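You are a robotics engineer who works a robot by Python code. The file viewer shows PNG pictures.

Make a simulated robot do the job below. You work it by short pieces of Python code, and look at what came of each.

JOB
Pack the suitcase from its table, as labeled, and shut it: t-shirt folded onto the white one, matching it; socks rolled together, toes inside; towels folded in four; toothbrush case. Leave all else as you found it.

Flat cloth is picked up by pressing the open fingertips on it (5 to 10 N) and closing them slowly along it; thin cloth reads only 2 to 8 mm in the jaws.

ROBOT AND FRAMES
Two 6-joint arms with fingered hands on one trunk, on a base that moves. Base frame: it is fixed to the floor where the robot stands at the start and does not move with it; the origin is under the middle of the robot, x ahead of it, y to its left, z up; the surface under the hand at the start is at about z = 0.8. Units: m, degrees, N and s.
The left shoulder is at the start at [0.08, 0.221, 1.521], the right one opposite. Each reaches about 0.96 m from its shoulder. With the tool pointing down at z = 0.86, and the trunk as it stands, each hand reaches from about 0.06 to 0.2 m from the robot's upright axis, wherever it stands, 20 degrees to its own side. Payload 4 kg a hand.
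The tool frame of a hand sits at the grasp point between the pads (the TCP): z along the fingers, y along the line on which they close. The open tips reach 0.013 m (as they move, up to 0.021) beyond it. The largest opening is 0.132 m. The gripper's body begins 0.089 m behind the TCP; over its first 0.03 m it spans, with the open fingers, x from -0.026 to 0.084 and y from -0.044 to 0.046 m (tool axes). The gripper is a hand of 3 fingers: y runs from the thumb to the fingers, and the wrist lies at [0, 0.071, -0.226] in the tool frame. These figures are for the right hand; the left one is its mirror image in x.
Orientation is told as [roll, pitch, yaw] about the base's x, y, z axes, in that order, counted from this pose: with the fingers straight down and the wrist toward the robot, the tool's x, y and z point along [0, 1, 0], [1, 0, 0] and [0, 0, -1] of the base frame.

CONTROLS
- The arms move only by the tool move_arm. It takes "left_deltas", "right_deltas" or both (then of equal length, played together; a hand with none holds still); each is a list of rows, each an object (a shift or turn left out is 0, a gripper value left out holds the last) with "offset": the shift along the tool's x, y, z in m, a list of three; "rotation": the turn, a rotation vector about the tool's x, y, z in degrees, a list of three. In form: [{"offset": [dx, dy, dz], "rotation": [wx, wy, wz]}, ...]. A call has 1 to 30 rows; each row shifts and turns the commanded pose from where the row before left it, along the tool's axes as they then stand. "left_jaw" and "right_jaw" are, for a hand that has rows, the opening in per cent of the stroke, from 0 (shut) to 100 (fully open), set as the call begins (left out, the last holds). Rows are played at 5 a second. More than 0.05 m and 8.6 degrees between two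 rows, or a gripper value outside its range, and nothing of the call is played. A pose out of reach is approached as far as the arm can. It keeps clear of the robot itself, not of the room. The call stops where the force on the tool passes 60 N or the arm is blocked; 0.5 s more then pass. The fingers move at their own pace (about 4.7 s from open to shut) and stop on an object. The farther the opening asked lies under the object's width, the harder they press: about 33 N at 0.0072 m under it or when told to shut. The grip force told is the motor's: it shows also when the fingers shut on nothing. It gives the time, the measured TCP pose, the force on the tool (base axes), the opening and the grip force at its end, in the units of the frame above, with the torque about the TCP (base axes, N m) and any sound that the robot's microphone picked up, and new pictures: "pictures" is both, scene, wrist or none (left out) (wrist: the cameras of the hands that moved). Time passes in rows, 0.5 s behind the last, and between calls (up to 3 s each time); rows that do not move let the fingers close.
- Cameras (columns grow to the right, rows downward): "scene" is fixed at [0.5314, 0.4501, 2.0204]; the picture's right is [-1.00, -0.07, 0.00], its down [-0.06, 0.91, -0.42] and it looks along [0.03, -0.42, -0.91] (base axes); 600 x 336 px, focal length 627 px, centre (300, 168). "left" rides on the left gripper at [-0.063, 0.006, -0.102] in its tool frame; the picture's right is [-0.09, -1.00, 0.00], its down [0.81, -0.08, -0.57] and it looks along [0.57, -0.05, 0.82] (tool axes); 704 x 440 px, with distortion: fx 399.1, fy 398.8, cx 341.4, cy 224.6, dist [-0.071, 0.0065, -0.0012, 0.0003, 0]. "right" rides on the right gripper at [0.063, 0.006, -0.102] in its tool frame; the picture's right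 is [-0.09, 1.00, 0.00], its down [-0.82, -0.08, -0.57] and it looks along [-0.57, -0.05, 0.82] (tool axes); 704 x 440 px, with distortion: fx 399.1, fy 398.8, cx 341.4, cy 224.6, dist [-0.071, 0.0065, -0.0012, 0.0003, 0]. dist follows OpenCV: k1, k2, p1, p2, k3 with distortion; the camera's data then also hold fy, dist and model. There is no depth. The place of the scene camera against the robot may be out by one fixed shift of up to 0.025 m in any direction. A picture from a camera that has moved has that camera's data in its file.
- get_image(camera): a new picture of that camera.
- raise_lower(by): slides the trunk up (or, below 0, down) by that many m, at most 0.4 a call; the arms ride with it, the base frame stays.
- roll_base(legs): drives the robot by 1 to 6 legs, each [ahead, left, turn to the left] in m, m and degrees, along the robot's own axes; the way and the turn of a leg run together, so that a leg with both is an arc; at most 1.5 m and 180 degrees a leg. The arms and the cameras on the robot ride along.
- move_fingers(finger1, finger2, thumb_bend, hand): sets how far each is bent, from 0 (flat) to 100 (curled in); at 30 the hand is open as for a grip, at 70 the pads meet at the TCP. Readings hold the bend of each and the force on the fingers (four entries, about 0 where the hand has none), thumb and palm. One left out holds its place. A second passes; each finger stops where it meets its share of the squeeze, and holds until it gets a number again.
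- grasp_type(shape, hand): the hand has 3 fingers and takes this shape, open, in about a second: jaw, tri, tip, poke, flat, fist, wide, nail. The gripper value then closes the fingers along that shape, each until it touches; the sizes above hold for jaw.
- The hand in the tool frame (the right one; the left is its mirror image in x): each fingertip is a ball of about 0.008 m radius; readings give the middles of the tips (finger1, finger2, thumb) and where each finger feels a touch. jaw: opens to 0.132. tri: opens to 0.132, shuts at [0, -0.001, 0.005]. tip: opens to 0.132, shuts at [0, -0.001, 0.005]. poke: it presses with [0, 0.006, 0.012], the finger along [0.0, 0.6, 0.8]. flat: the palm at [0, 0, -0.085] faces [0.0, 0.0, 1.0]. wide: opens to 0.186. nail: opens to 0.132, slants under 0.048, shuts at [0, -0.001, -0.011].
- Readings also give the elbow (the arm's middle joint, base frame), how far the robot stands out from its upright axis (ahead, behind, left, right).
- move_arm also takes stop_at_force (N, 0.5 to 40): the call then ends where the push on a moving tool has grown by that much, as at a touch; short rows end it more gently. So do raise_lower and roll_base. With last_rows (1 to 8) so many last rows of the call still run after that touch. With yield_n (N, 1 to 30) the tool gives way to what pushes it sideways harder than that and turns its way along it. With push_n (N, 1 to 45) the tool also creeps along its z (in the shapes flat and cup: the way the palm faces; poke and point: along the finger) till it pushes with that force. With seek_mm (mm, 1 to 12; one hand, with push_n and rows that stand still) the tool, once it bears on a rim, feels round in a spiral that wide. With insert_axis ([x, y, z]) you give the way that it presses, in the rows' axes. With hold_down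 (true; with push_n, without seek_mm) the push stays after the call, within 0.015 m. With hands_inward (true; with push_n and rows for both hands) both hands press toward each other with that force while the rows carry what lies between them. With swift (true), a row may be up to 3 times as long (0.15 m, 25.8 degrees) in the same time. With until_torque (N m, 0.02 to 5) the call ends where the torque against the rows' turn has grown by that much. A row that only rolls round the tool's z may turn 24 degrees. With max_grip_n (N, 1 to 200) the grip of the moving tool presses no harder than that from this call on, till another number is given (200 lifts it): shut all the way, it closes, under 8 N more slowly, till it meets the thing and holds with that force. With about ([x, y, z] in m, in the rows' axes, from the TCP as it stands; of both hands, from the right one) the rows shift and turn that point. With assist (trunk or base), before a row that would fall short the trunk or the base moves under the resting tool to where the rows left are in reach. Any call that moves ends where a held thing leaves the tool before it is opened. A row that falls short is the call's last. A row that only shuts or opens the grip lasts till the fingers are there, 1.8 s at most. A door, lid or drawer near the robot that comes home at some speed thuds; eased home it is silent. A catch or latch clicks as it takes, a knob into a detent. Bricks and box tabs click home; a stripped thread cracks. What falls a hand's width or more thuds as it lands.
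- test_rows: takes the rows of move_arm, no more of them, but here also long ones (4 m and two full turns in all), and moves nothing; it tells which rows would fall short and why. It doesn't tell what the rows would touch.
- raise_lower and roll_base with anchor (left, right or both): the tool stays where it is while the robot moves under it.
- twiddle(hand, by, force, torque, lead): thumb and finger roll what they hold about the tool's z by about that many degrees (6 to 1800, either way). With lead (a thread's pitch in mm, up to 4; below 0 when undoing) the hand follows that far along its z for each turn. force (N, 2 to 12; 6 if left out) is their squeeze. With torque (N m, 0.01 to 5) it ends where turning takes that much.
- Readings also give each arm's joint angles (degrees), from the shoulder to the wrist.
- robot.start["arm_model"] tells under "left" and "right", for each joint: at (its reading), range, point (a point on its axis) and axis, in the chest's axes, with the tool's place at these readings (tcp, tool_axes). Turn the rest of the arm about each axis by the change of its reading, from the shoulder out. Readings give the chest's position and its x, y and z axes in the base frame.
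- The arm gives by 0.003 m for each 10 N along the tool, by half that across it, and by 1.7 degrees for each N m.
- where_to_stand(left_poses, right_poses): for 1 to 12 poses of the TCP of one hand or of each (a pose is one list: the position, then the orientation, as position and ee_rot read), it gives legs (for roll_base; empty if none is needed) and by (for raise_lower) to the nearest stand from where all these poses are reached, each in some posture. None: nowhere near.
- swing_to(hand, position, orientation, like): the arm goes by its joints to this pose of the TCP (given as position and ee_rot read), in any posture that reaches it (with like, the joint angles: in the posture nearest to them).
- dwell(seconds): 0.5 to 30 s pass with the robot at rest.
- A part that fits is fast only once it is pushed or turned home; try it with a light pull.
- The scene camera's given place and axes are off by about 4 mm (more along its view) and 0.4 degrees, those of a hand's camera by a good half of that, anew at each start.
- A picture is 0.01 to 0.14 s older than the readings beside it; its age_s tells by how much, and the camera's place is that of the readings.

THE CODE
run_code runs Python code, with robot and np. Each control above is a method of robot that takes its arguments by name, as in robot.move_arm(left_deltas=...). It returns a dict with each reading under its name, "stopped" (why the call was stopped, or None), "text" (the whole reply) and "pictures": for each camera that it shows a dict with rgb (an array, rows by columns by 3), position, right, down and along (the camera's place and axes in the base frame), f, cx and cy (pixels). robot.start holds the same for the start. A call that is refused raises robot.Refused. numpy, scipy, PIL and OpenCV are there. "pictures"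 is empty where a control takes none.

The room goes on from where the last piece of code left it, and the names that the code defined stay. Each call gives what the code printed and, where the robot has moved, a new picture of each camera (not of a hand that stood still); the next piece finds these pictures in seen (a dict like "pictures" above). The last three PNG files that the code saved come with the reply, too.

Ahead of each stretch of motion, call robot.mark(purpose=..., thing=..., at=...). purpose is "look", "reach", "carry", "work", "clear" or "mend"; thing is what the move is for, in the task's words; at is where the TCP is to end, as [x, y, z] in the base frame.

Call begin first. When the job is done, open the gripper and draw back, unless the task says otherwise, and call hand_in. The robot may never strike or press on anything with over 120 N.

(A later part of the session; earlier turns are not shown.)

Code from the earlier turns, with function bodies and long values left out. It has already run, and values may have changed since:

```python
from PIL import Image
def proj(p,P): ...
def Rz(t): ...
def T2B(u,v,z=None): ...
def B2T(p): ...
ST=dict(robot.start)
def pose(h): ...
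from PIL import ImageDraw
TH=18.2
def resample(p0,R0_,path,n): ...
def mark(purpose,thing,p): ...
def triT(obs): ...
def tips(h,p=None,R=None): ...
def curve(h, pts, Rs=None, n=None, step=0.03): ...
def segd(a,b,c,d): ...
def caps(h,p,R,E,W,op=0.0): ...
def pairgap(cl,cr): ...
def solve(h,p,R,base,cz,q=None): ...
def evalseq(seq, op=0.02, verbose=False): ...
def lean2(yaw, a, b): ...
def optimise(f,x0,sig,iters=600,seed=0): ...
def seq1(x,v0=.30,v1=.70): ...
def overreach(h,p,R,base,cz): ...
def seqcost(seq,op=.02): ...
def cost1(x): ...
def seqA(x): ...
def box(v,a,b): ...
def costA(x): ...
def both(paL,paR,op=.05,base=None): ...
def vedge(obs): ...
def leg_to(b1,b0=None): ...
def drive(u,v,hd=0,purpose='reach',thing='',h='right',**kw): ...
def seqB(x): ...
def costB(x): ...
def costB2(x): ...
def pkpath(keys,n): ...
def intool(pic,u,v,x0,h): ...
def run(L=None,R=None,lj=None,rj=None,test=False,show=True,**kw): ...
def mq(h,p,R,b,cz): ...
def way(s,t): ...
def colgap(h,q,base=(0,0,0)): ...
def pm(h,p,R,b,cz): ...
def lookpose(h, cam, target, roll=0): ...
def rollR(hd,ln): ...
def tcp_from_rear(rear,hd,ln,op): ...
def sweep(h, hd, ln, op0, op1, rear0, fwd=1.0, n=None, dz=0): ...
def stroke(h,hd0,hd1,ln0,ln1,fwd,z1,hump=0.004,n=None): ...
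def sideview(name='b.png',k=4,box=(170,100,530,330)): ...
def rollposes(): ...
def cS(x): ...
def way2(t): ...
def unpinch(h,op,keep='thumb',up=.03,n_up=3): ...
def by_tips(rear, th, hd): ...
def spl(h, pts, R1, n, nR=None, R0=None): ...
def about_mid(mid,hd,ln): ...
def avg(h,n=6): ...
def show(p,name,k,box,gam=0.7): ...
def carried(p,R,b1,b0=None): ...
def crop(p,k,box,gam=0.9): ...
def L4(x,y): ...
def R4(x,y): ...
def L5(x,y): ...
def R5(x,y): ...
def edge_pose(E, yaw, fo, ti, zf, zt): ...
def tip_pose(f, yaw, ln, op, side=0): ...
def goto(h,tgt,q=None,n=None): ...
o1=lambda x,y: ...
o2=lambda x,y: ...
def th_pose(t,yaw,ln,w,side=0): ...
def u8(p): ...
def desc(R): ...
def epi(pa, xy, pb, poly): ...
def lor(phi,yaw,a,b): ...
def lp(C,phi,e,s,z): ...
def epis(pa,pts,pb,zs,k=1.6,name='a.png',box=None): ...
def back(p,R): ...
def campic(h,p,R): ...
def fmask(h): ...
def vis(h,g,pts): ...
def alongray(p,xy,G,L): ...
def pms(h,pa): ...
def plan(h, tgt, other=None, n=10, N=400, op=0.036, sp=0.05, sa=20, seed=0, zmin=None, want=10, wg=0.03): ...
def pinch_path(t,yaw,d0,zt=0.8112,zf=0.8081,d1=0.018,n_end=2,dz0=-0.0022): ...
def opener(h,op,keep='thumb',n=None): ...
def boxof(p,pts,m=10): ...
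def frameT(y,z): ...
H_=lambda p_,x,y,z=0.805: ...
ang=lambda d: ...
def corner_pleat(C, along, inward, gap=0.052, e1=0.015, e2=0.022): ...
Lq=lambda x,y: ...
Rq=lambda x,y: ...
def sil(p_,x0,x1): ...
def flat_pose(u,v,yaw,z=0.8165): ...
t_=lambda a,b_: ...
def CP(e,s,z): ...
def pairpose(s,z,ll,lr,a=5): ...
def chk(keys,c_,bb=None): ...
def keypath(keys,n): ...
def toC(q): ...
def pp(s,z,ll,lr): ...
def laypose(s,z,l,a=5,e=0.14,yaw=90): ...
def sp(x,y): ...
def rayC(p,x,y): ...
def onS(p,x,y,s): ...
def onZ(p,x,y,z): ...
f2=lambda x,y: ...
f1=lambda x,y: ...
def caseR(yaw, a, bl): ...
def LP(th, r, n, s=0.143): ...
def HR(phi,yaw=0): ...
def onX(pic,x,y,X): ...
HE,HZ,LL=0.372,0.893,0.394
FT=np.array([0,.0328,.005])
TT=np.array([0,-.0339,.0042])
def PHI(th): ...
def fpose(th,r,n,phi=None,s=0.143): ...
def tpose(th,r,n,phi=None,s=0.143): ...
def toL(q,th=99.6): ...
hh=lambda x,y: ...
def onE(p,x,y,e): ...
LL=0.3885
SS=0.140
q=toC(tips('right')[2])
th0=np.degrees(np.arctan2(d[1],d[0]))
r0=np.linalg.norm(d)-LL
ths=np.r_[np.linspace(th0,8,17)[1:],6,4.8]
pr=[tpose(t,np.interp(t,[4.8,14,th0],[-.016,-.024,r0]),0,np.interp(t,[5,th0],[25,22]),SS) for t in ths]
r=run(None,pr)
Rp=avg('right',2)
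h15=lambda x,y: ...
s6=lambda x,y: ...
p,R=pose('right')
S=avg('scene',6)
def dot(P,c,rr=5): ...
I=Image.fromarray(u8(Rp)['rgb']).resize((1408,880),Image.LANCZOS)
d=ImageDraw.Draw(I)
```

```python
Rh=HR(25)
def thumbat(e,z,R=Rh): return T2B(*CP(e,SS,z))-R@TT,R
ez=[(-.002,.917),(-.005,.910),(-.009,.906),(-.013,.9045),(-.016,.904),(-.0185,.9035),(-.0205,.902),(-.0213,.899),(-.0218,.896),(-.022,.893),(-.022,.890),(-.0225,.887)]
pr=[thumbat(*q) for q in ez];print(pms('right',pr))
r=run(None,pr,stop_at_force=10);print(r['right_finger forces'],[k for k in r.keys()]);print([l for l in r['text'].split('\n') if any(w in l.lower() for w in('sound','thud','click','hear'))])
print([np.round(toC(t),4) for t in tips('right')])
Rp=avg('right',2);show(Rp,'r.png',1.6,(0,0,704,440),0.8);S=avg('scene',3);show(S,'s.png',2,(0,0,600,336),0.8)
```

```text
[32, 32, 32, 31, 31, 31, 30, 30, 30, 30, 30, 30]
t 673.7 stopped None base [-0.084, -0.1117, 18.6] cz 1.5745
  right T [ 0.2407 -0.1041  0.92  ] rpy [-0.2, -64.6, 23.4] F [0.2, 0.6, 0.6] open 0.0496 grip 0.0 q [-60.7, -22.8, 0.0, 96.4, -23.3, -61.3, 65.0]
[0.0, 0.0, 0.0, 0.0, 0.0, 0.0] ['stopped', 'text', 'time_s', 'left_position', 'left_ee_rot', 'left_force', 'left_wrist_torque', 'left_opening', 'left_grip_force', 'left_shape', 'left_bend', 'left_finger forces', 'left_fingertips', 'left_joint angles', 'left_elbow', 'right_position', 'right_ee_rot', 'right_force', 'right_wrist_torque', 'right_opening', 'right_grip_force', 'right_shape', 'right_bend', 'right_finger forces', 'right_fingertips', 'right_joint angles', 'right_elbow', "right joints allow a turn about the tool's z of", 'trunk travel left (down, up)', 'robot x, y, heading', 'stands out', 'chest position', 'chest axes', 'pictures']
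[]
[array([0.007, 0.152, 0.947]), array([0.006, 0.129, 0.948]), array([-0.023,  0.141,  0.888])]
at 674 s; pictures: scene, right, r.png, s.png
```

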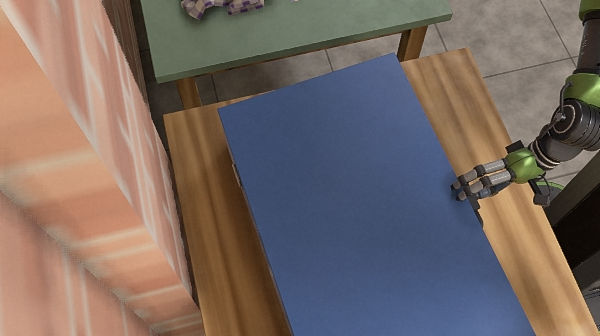

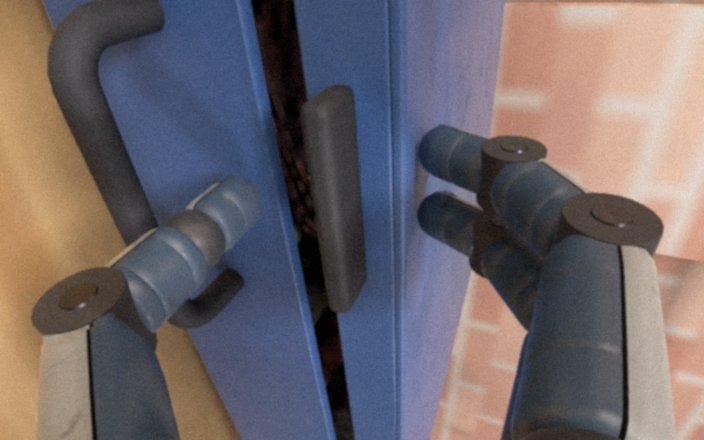

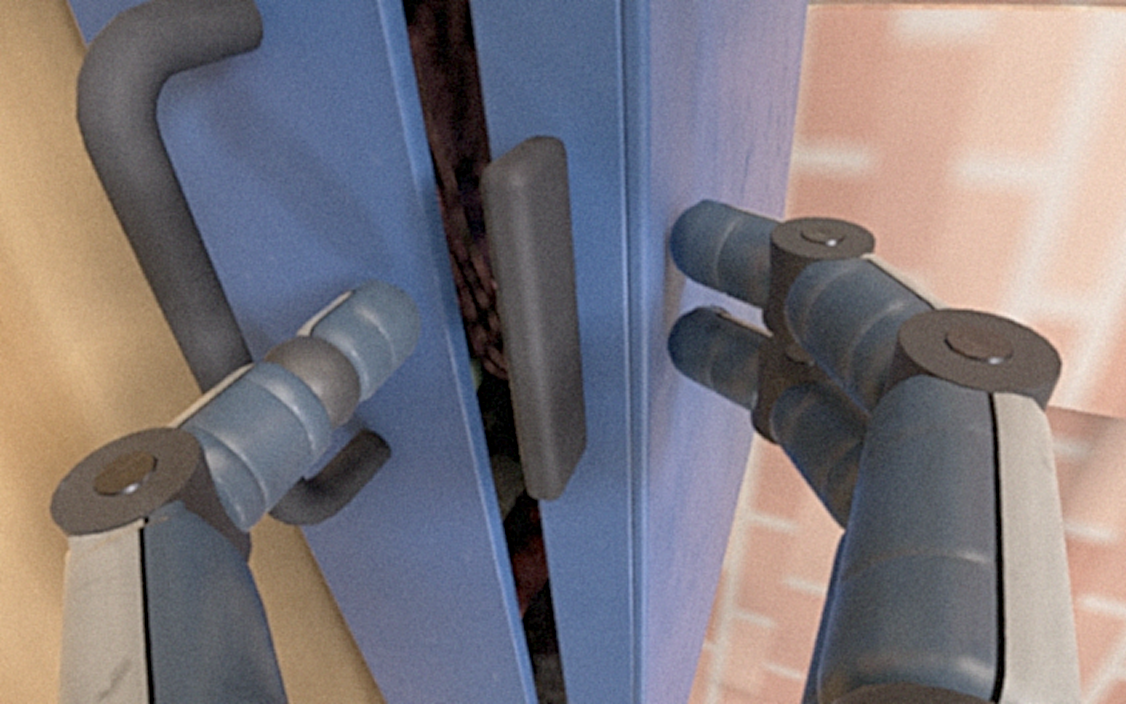

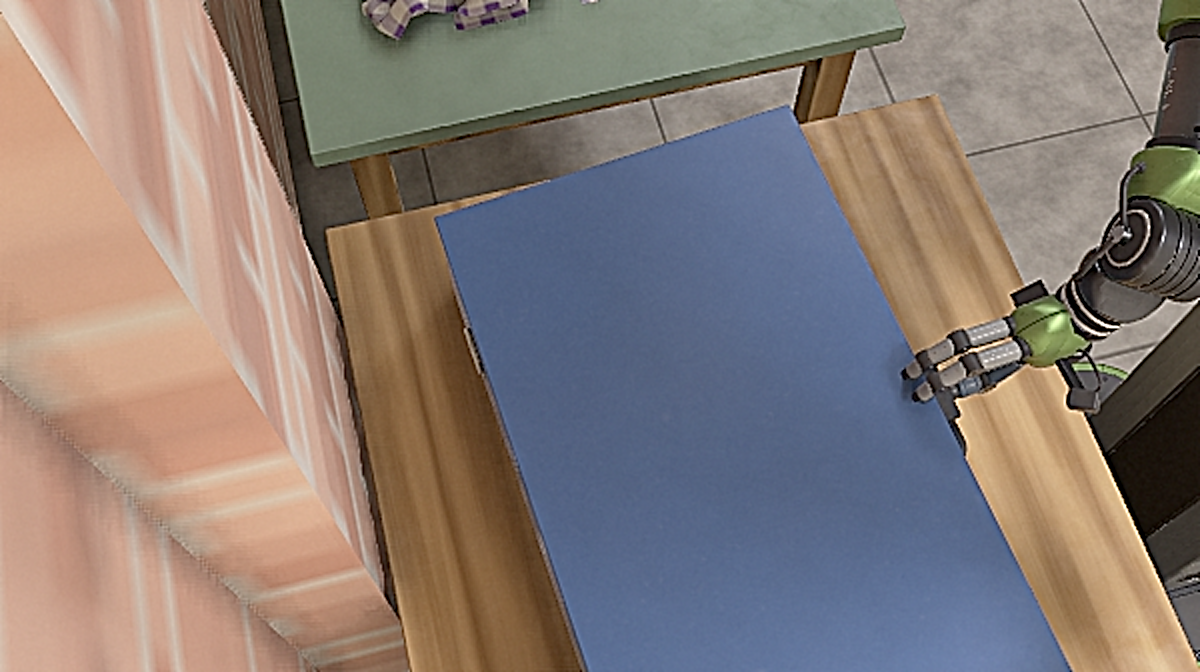

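```python
def fingat(e,z,phi): R=HR(phi);return T2B(*CP(e,SS,z))-R@FT,R
pr=[fingat(.007,z,ph) for z,ph in((.949,32),(.950,39),(.950,46),(.950,53))];print(pms('right',pr+[fingat(.007,.915,53)]))
mark('work','suitcase lid',fingat(.007,.928,53)[0])
r=run(None,pr,max_grip_n=200)
pr=[fingat(.007,z,53) for z in np.arange(.946,.913,-.004)]
r=run(None,pr,stop_at_force=25);print(r['right_finger forces'],r['right_fingertips']);print(r['text'][:200]);print([k for k in r.keys() if not k.startswith(('left','right'))])
print([np.round(toC(t),4) for t in tips('right')])
Rp=avg('right',2);show(Rp,'r.png',1.6,(0,0,704,440),0.8)
```

```text
[32, 35, 32, 24, 30]
t 675.1 stopped None base [-0.084, -0.1117, 18.6] cz 1.5745
  right T [ 0.231  -0.1044  0.9346] rpy [0.1, -37.1, 23.2] F [-0.3, 0.8, 0.1] open 0.0496 grip 0.1 q [-45.3, -17.8, 0.0, 106.0, 1.9, -90.3, 40.4]
t 677.7 stopped stopped in row 9 (right hand): the force on the tool changed by as much as was asked; the commanded pose now lies on the row's line, as far along as the tool got base [-0.0838, -0.1116, 18.6] cz 1.5745
  right T [ 0.2308 -0.1055  0.9147] rpy [0.5, -39.1, 22.9] F [0.6, -1.5, 11.8] open 0.0487 grip 0.1 q [-46.2, -18.2, 0.0, 102.5, 0.9, -84.7, 41.3]
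  heard click
[7.2, 4.3, 0.0, 0.1, 0.0, 0.0] [[0.0117, 0.0343, 0.0057], [-0.0122, 0.0334, 0.006], [0.0001, -0.0334, 0.0041]]
time_s: 677.7
left_position: [0.1997, 0.4556, 1.036]
left_ee_rot: [-22.0, -4.1, 124.0]
left_force: [-0.4, 0.6, 0.6]
left_wrist_torque: [-0.17, 0.0, -0.08]
left_opening: 0.04
left_grip_force: 0.0
left_
['stopped', 'text', 'time_s', 'trunk travel left (down, up)', 'robot x, y, heading', 'stands out', 'chest position', 'chest axes', 'heard', 'stopped in row 9 (right hand)', 'pictures']
[array([0.008, 0.152, 0.932]), array([0.008, 0.128, 0.931]), array([-0.045,  0.14 ,  0.89 ])]
at 678 s; pictures: scene, right, r.png
```

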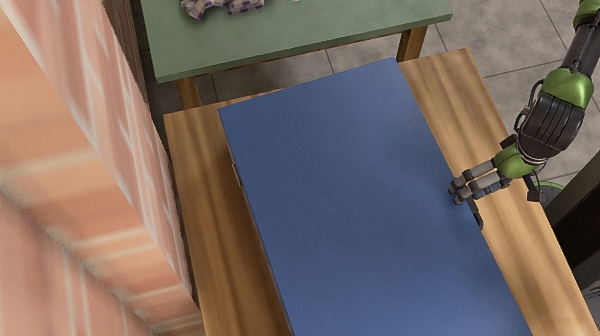

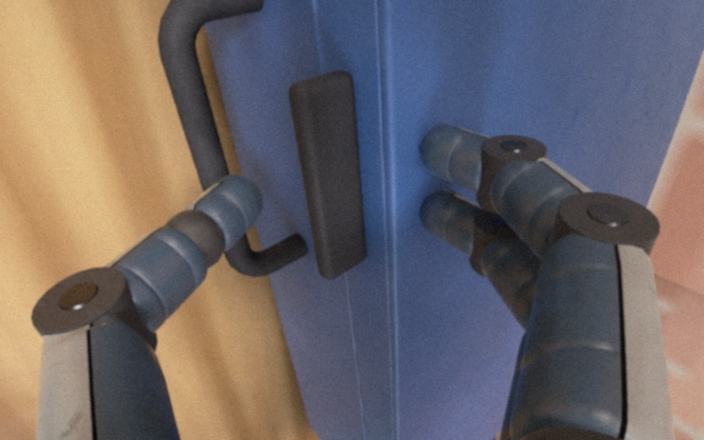

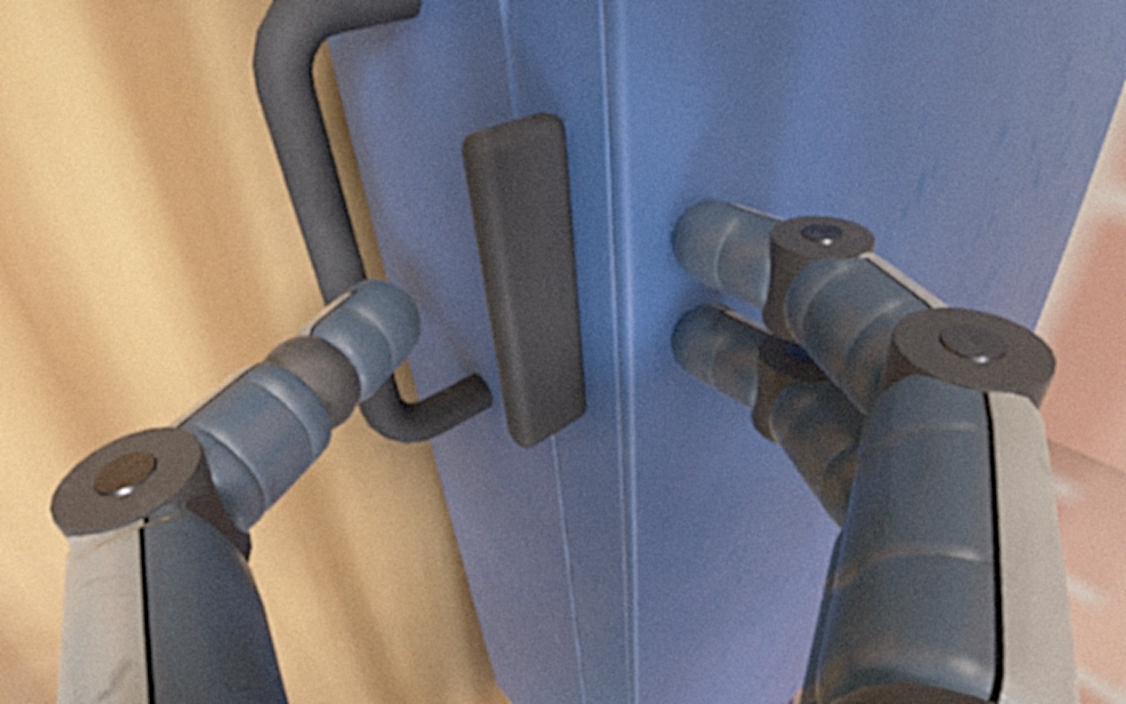

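```python
p,R=pose('right')
pr=curve('right',[B2T(p)+[-.004,0,.02],B2T(p)+[-.03,-.02,.07],B2T(p)+[-.05,-.05,.115]],[HR(51),HR(44),HR(38)],n=12)
pL,RL=pose('left');pl=resample(pL,RL,[(pL+Rz(TH)@np.array([-.04,.02,0]),RL)],12)
print(pms('right',pr),pms('left',pl),both(pl,pr,.132))
mark('clear','suitcase lid',pr[-1][0]);r=run(pl,pr,lj=100,rj=100);print(r.get('heard'))
Rp=avg('right',2);show(Rp,'r.png',1.5,(0,0,704,440),0.8);Lp=avg('left',2);show(Lp,'l.png',1.5,(0,0,704,440),0.8);S=avg('scene',3);show(S,'s.png',2,(0,0,600,336),0.8)
```

```text
[28, 26, 26, 26, 27, 27, 27, 26, 24, 22, 20, 18] [12, 12, 11, 11, 10, 10, 10, 9, 9, 9, 8, 8] [0.214, 0.21, 0.206, 0.205, 0.204, 0.205, 0.206, 0.208, 0.211, 0.215, 0.22, 0.222]
t 680.6 stopped None base [-0.084, -0.1117, 18.6] cz 1.5745
  left T [0.2919 0.3904 1.0363] rpy [-22.1, -4.1, 124.0] F [0.0, 1.2, 0.1] open 0.1311 grip 0.1 q [50.3, -2.6, 0.0, 107.6, 42.8, -106.9, 58.8]
  right T [ 0.1842 -0.1548  1.0273] rpy [-0.2, -49.9, 23.3] F [-0.1, 1.3, 0.4] open 0.1321 grip 0.1 q [-55.8, -34.6, 0.0, 128.0, -7.8, -87.3, 50.9]
None
at 681 s; pictures: scene, right, left, r.png, l.png, s.png
```

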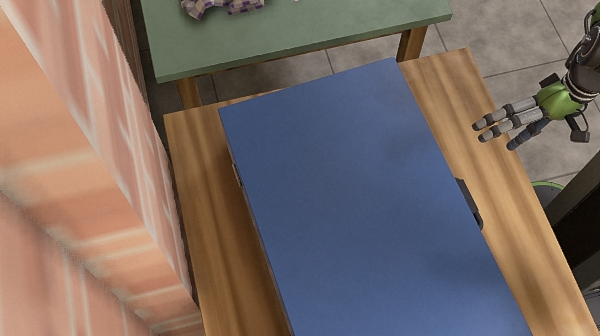

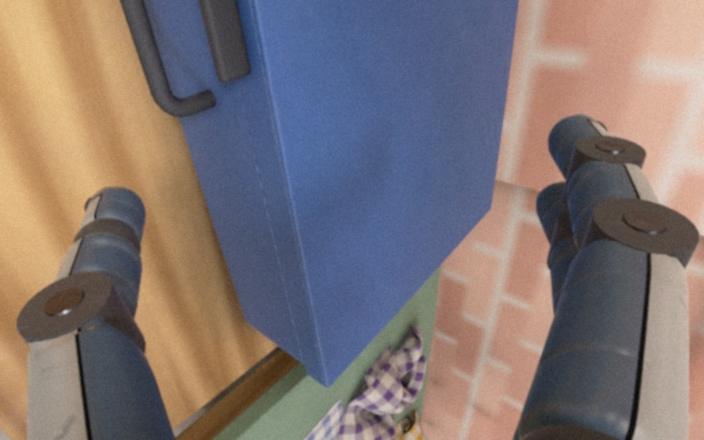

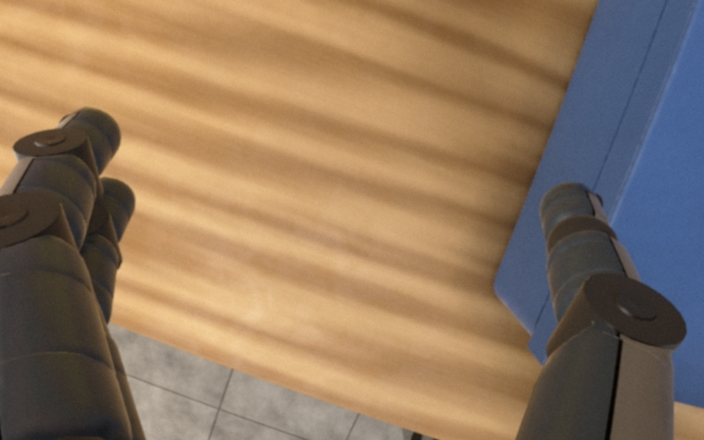

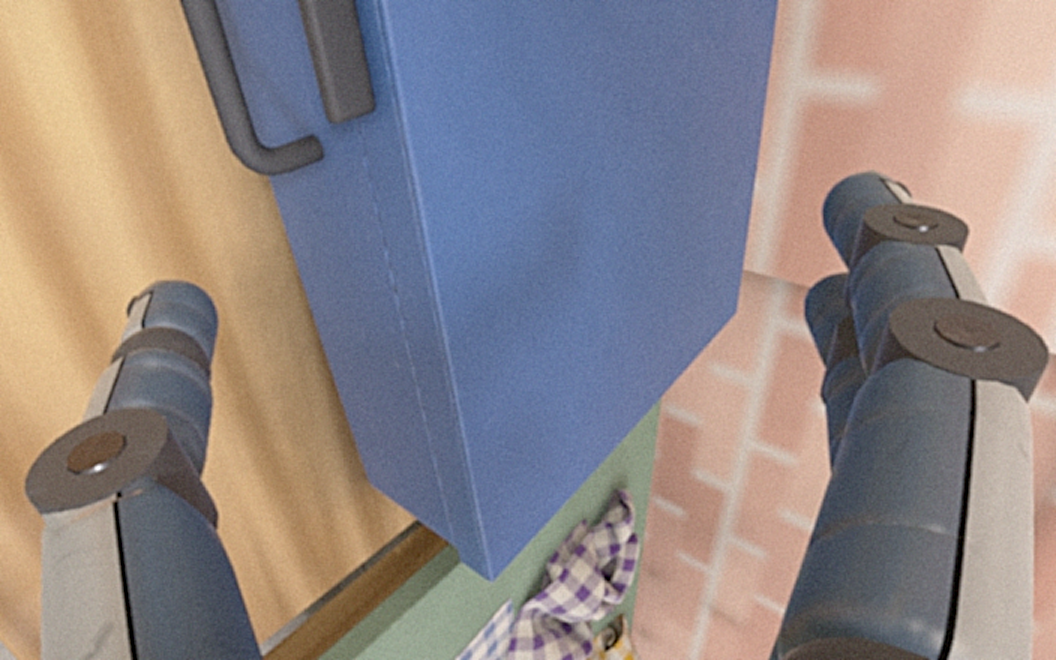

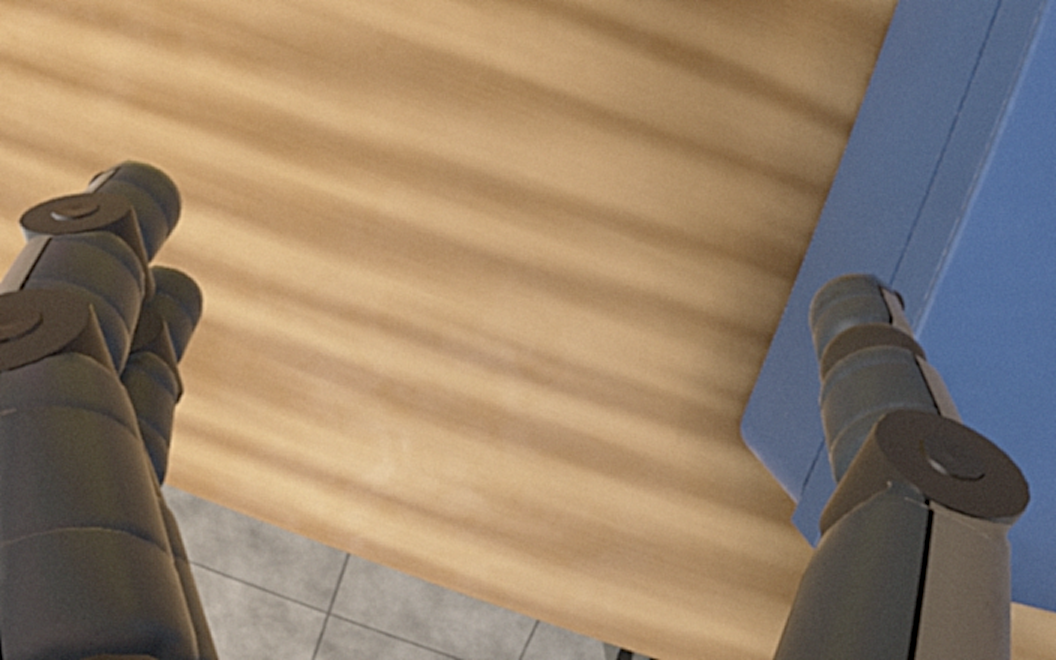

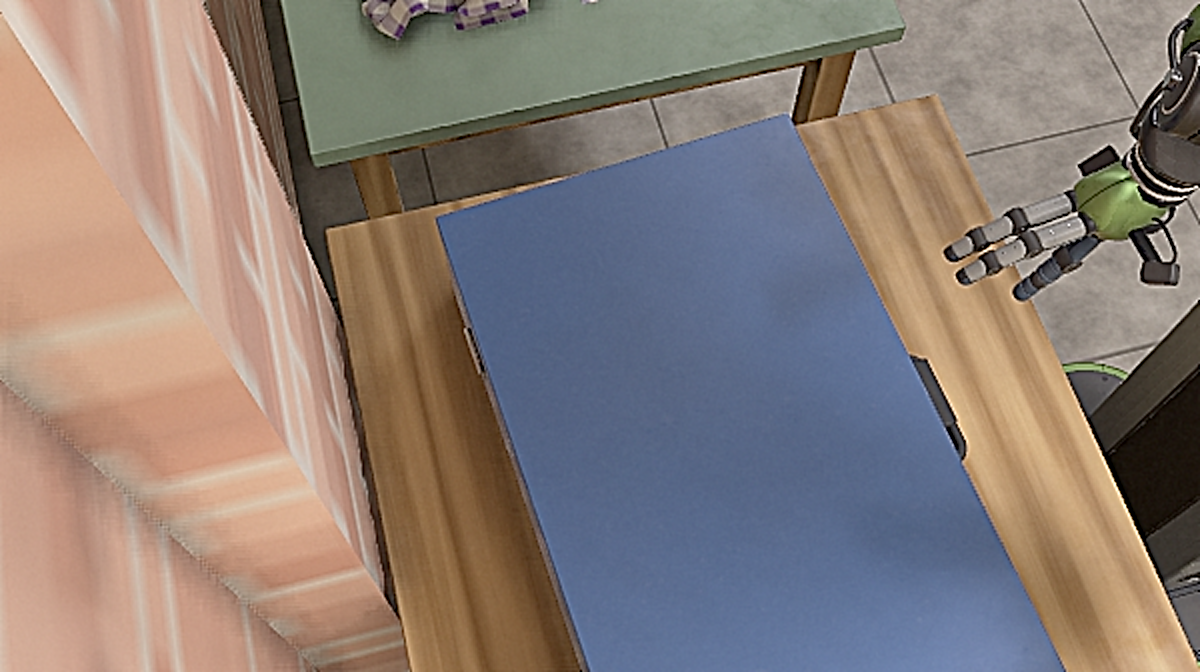

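Request:
hand_in()

```text
Handed in.
```

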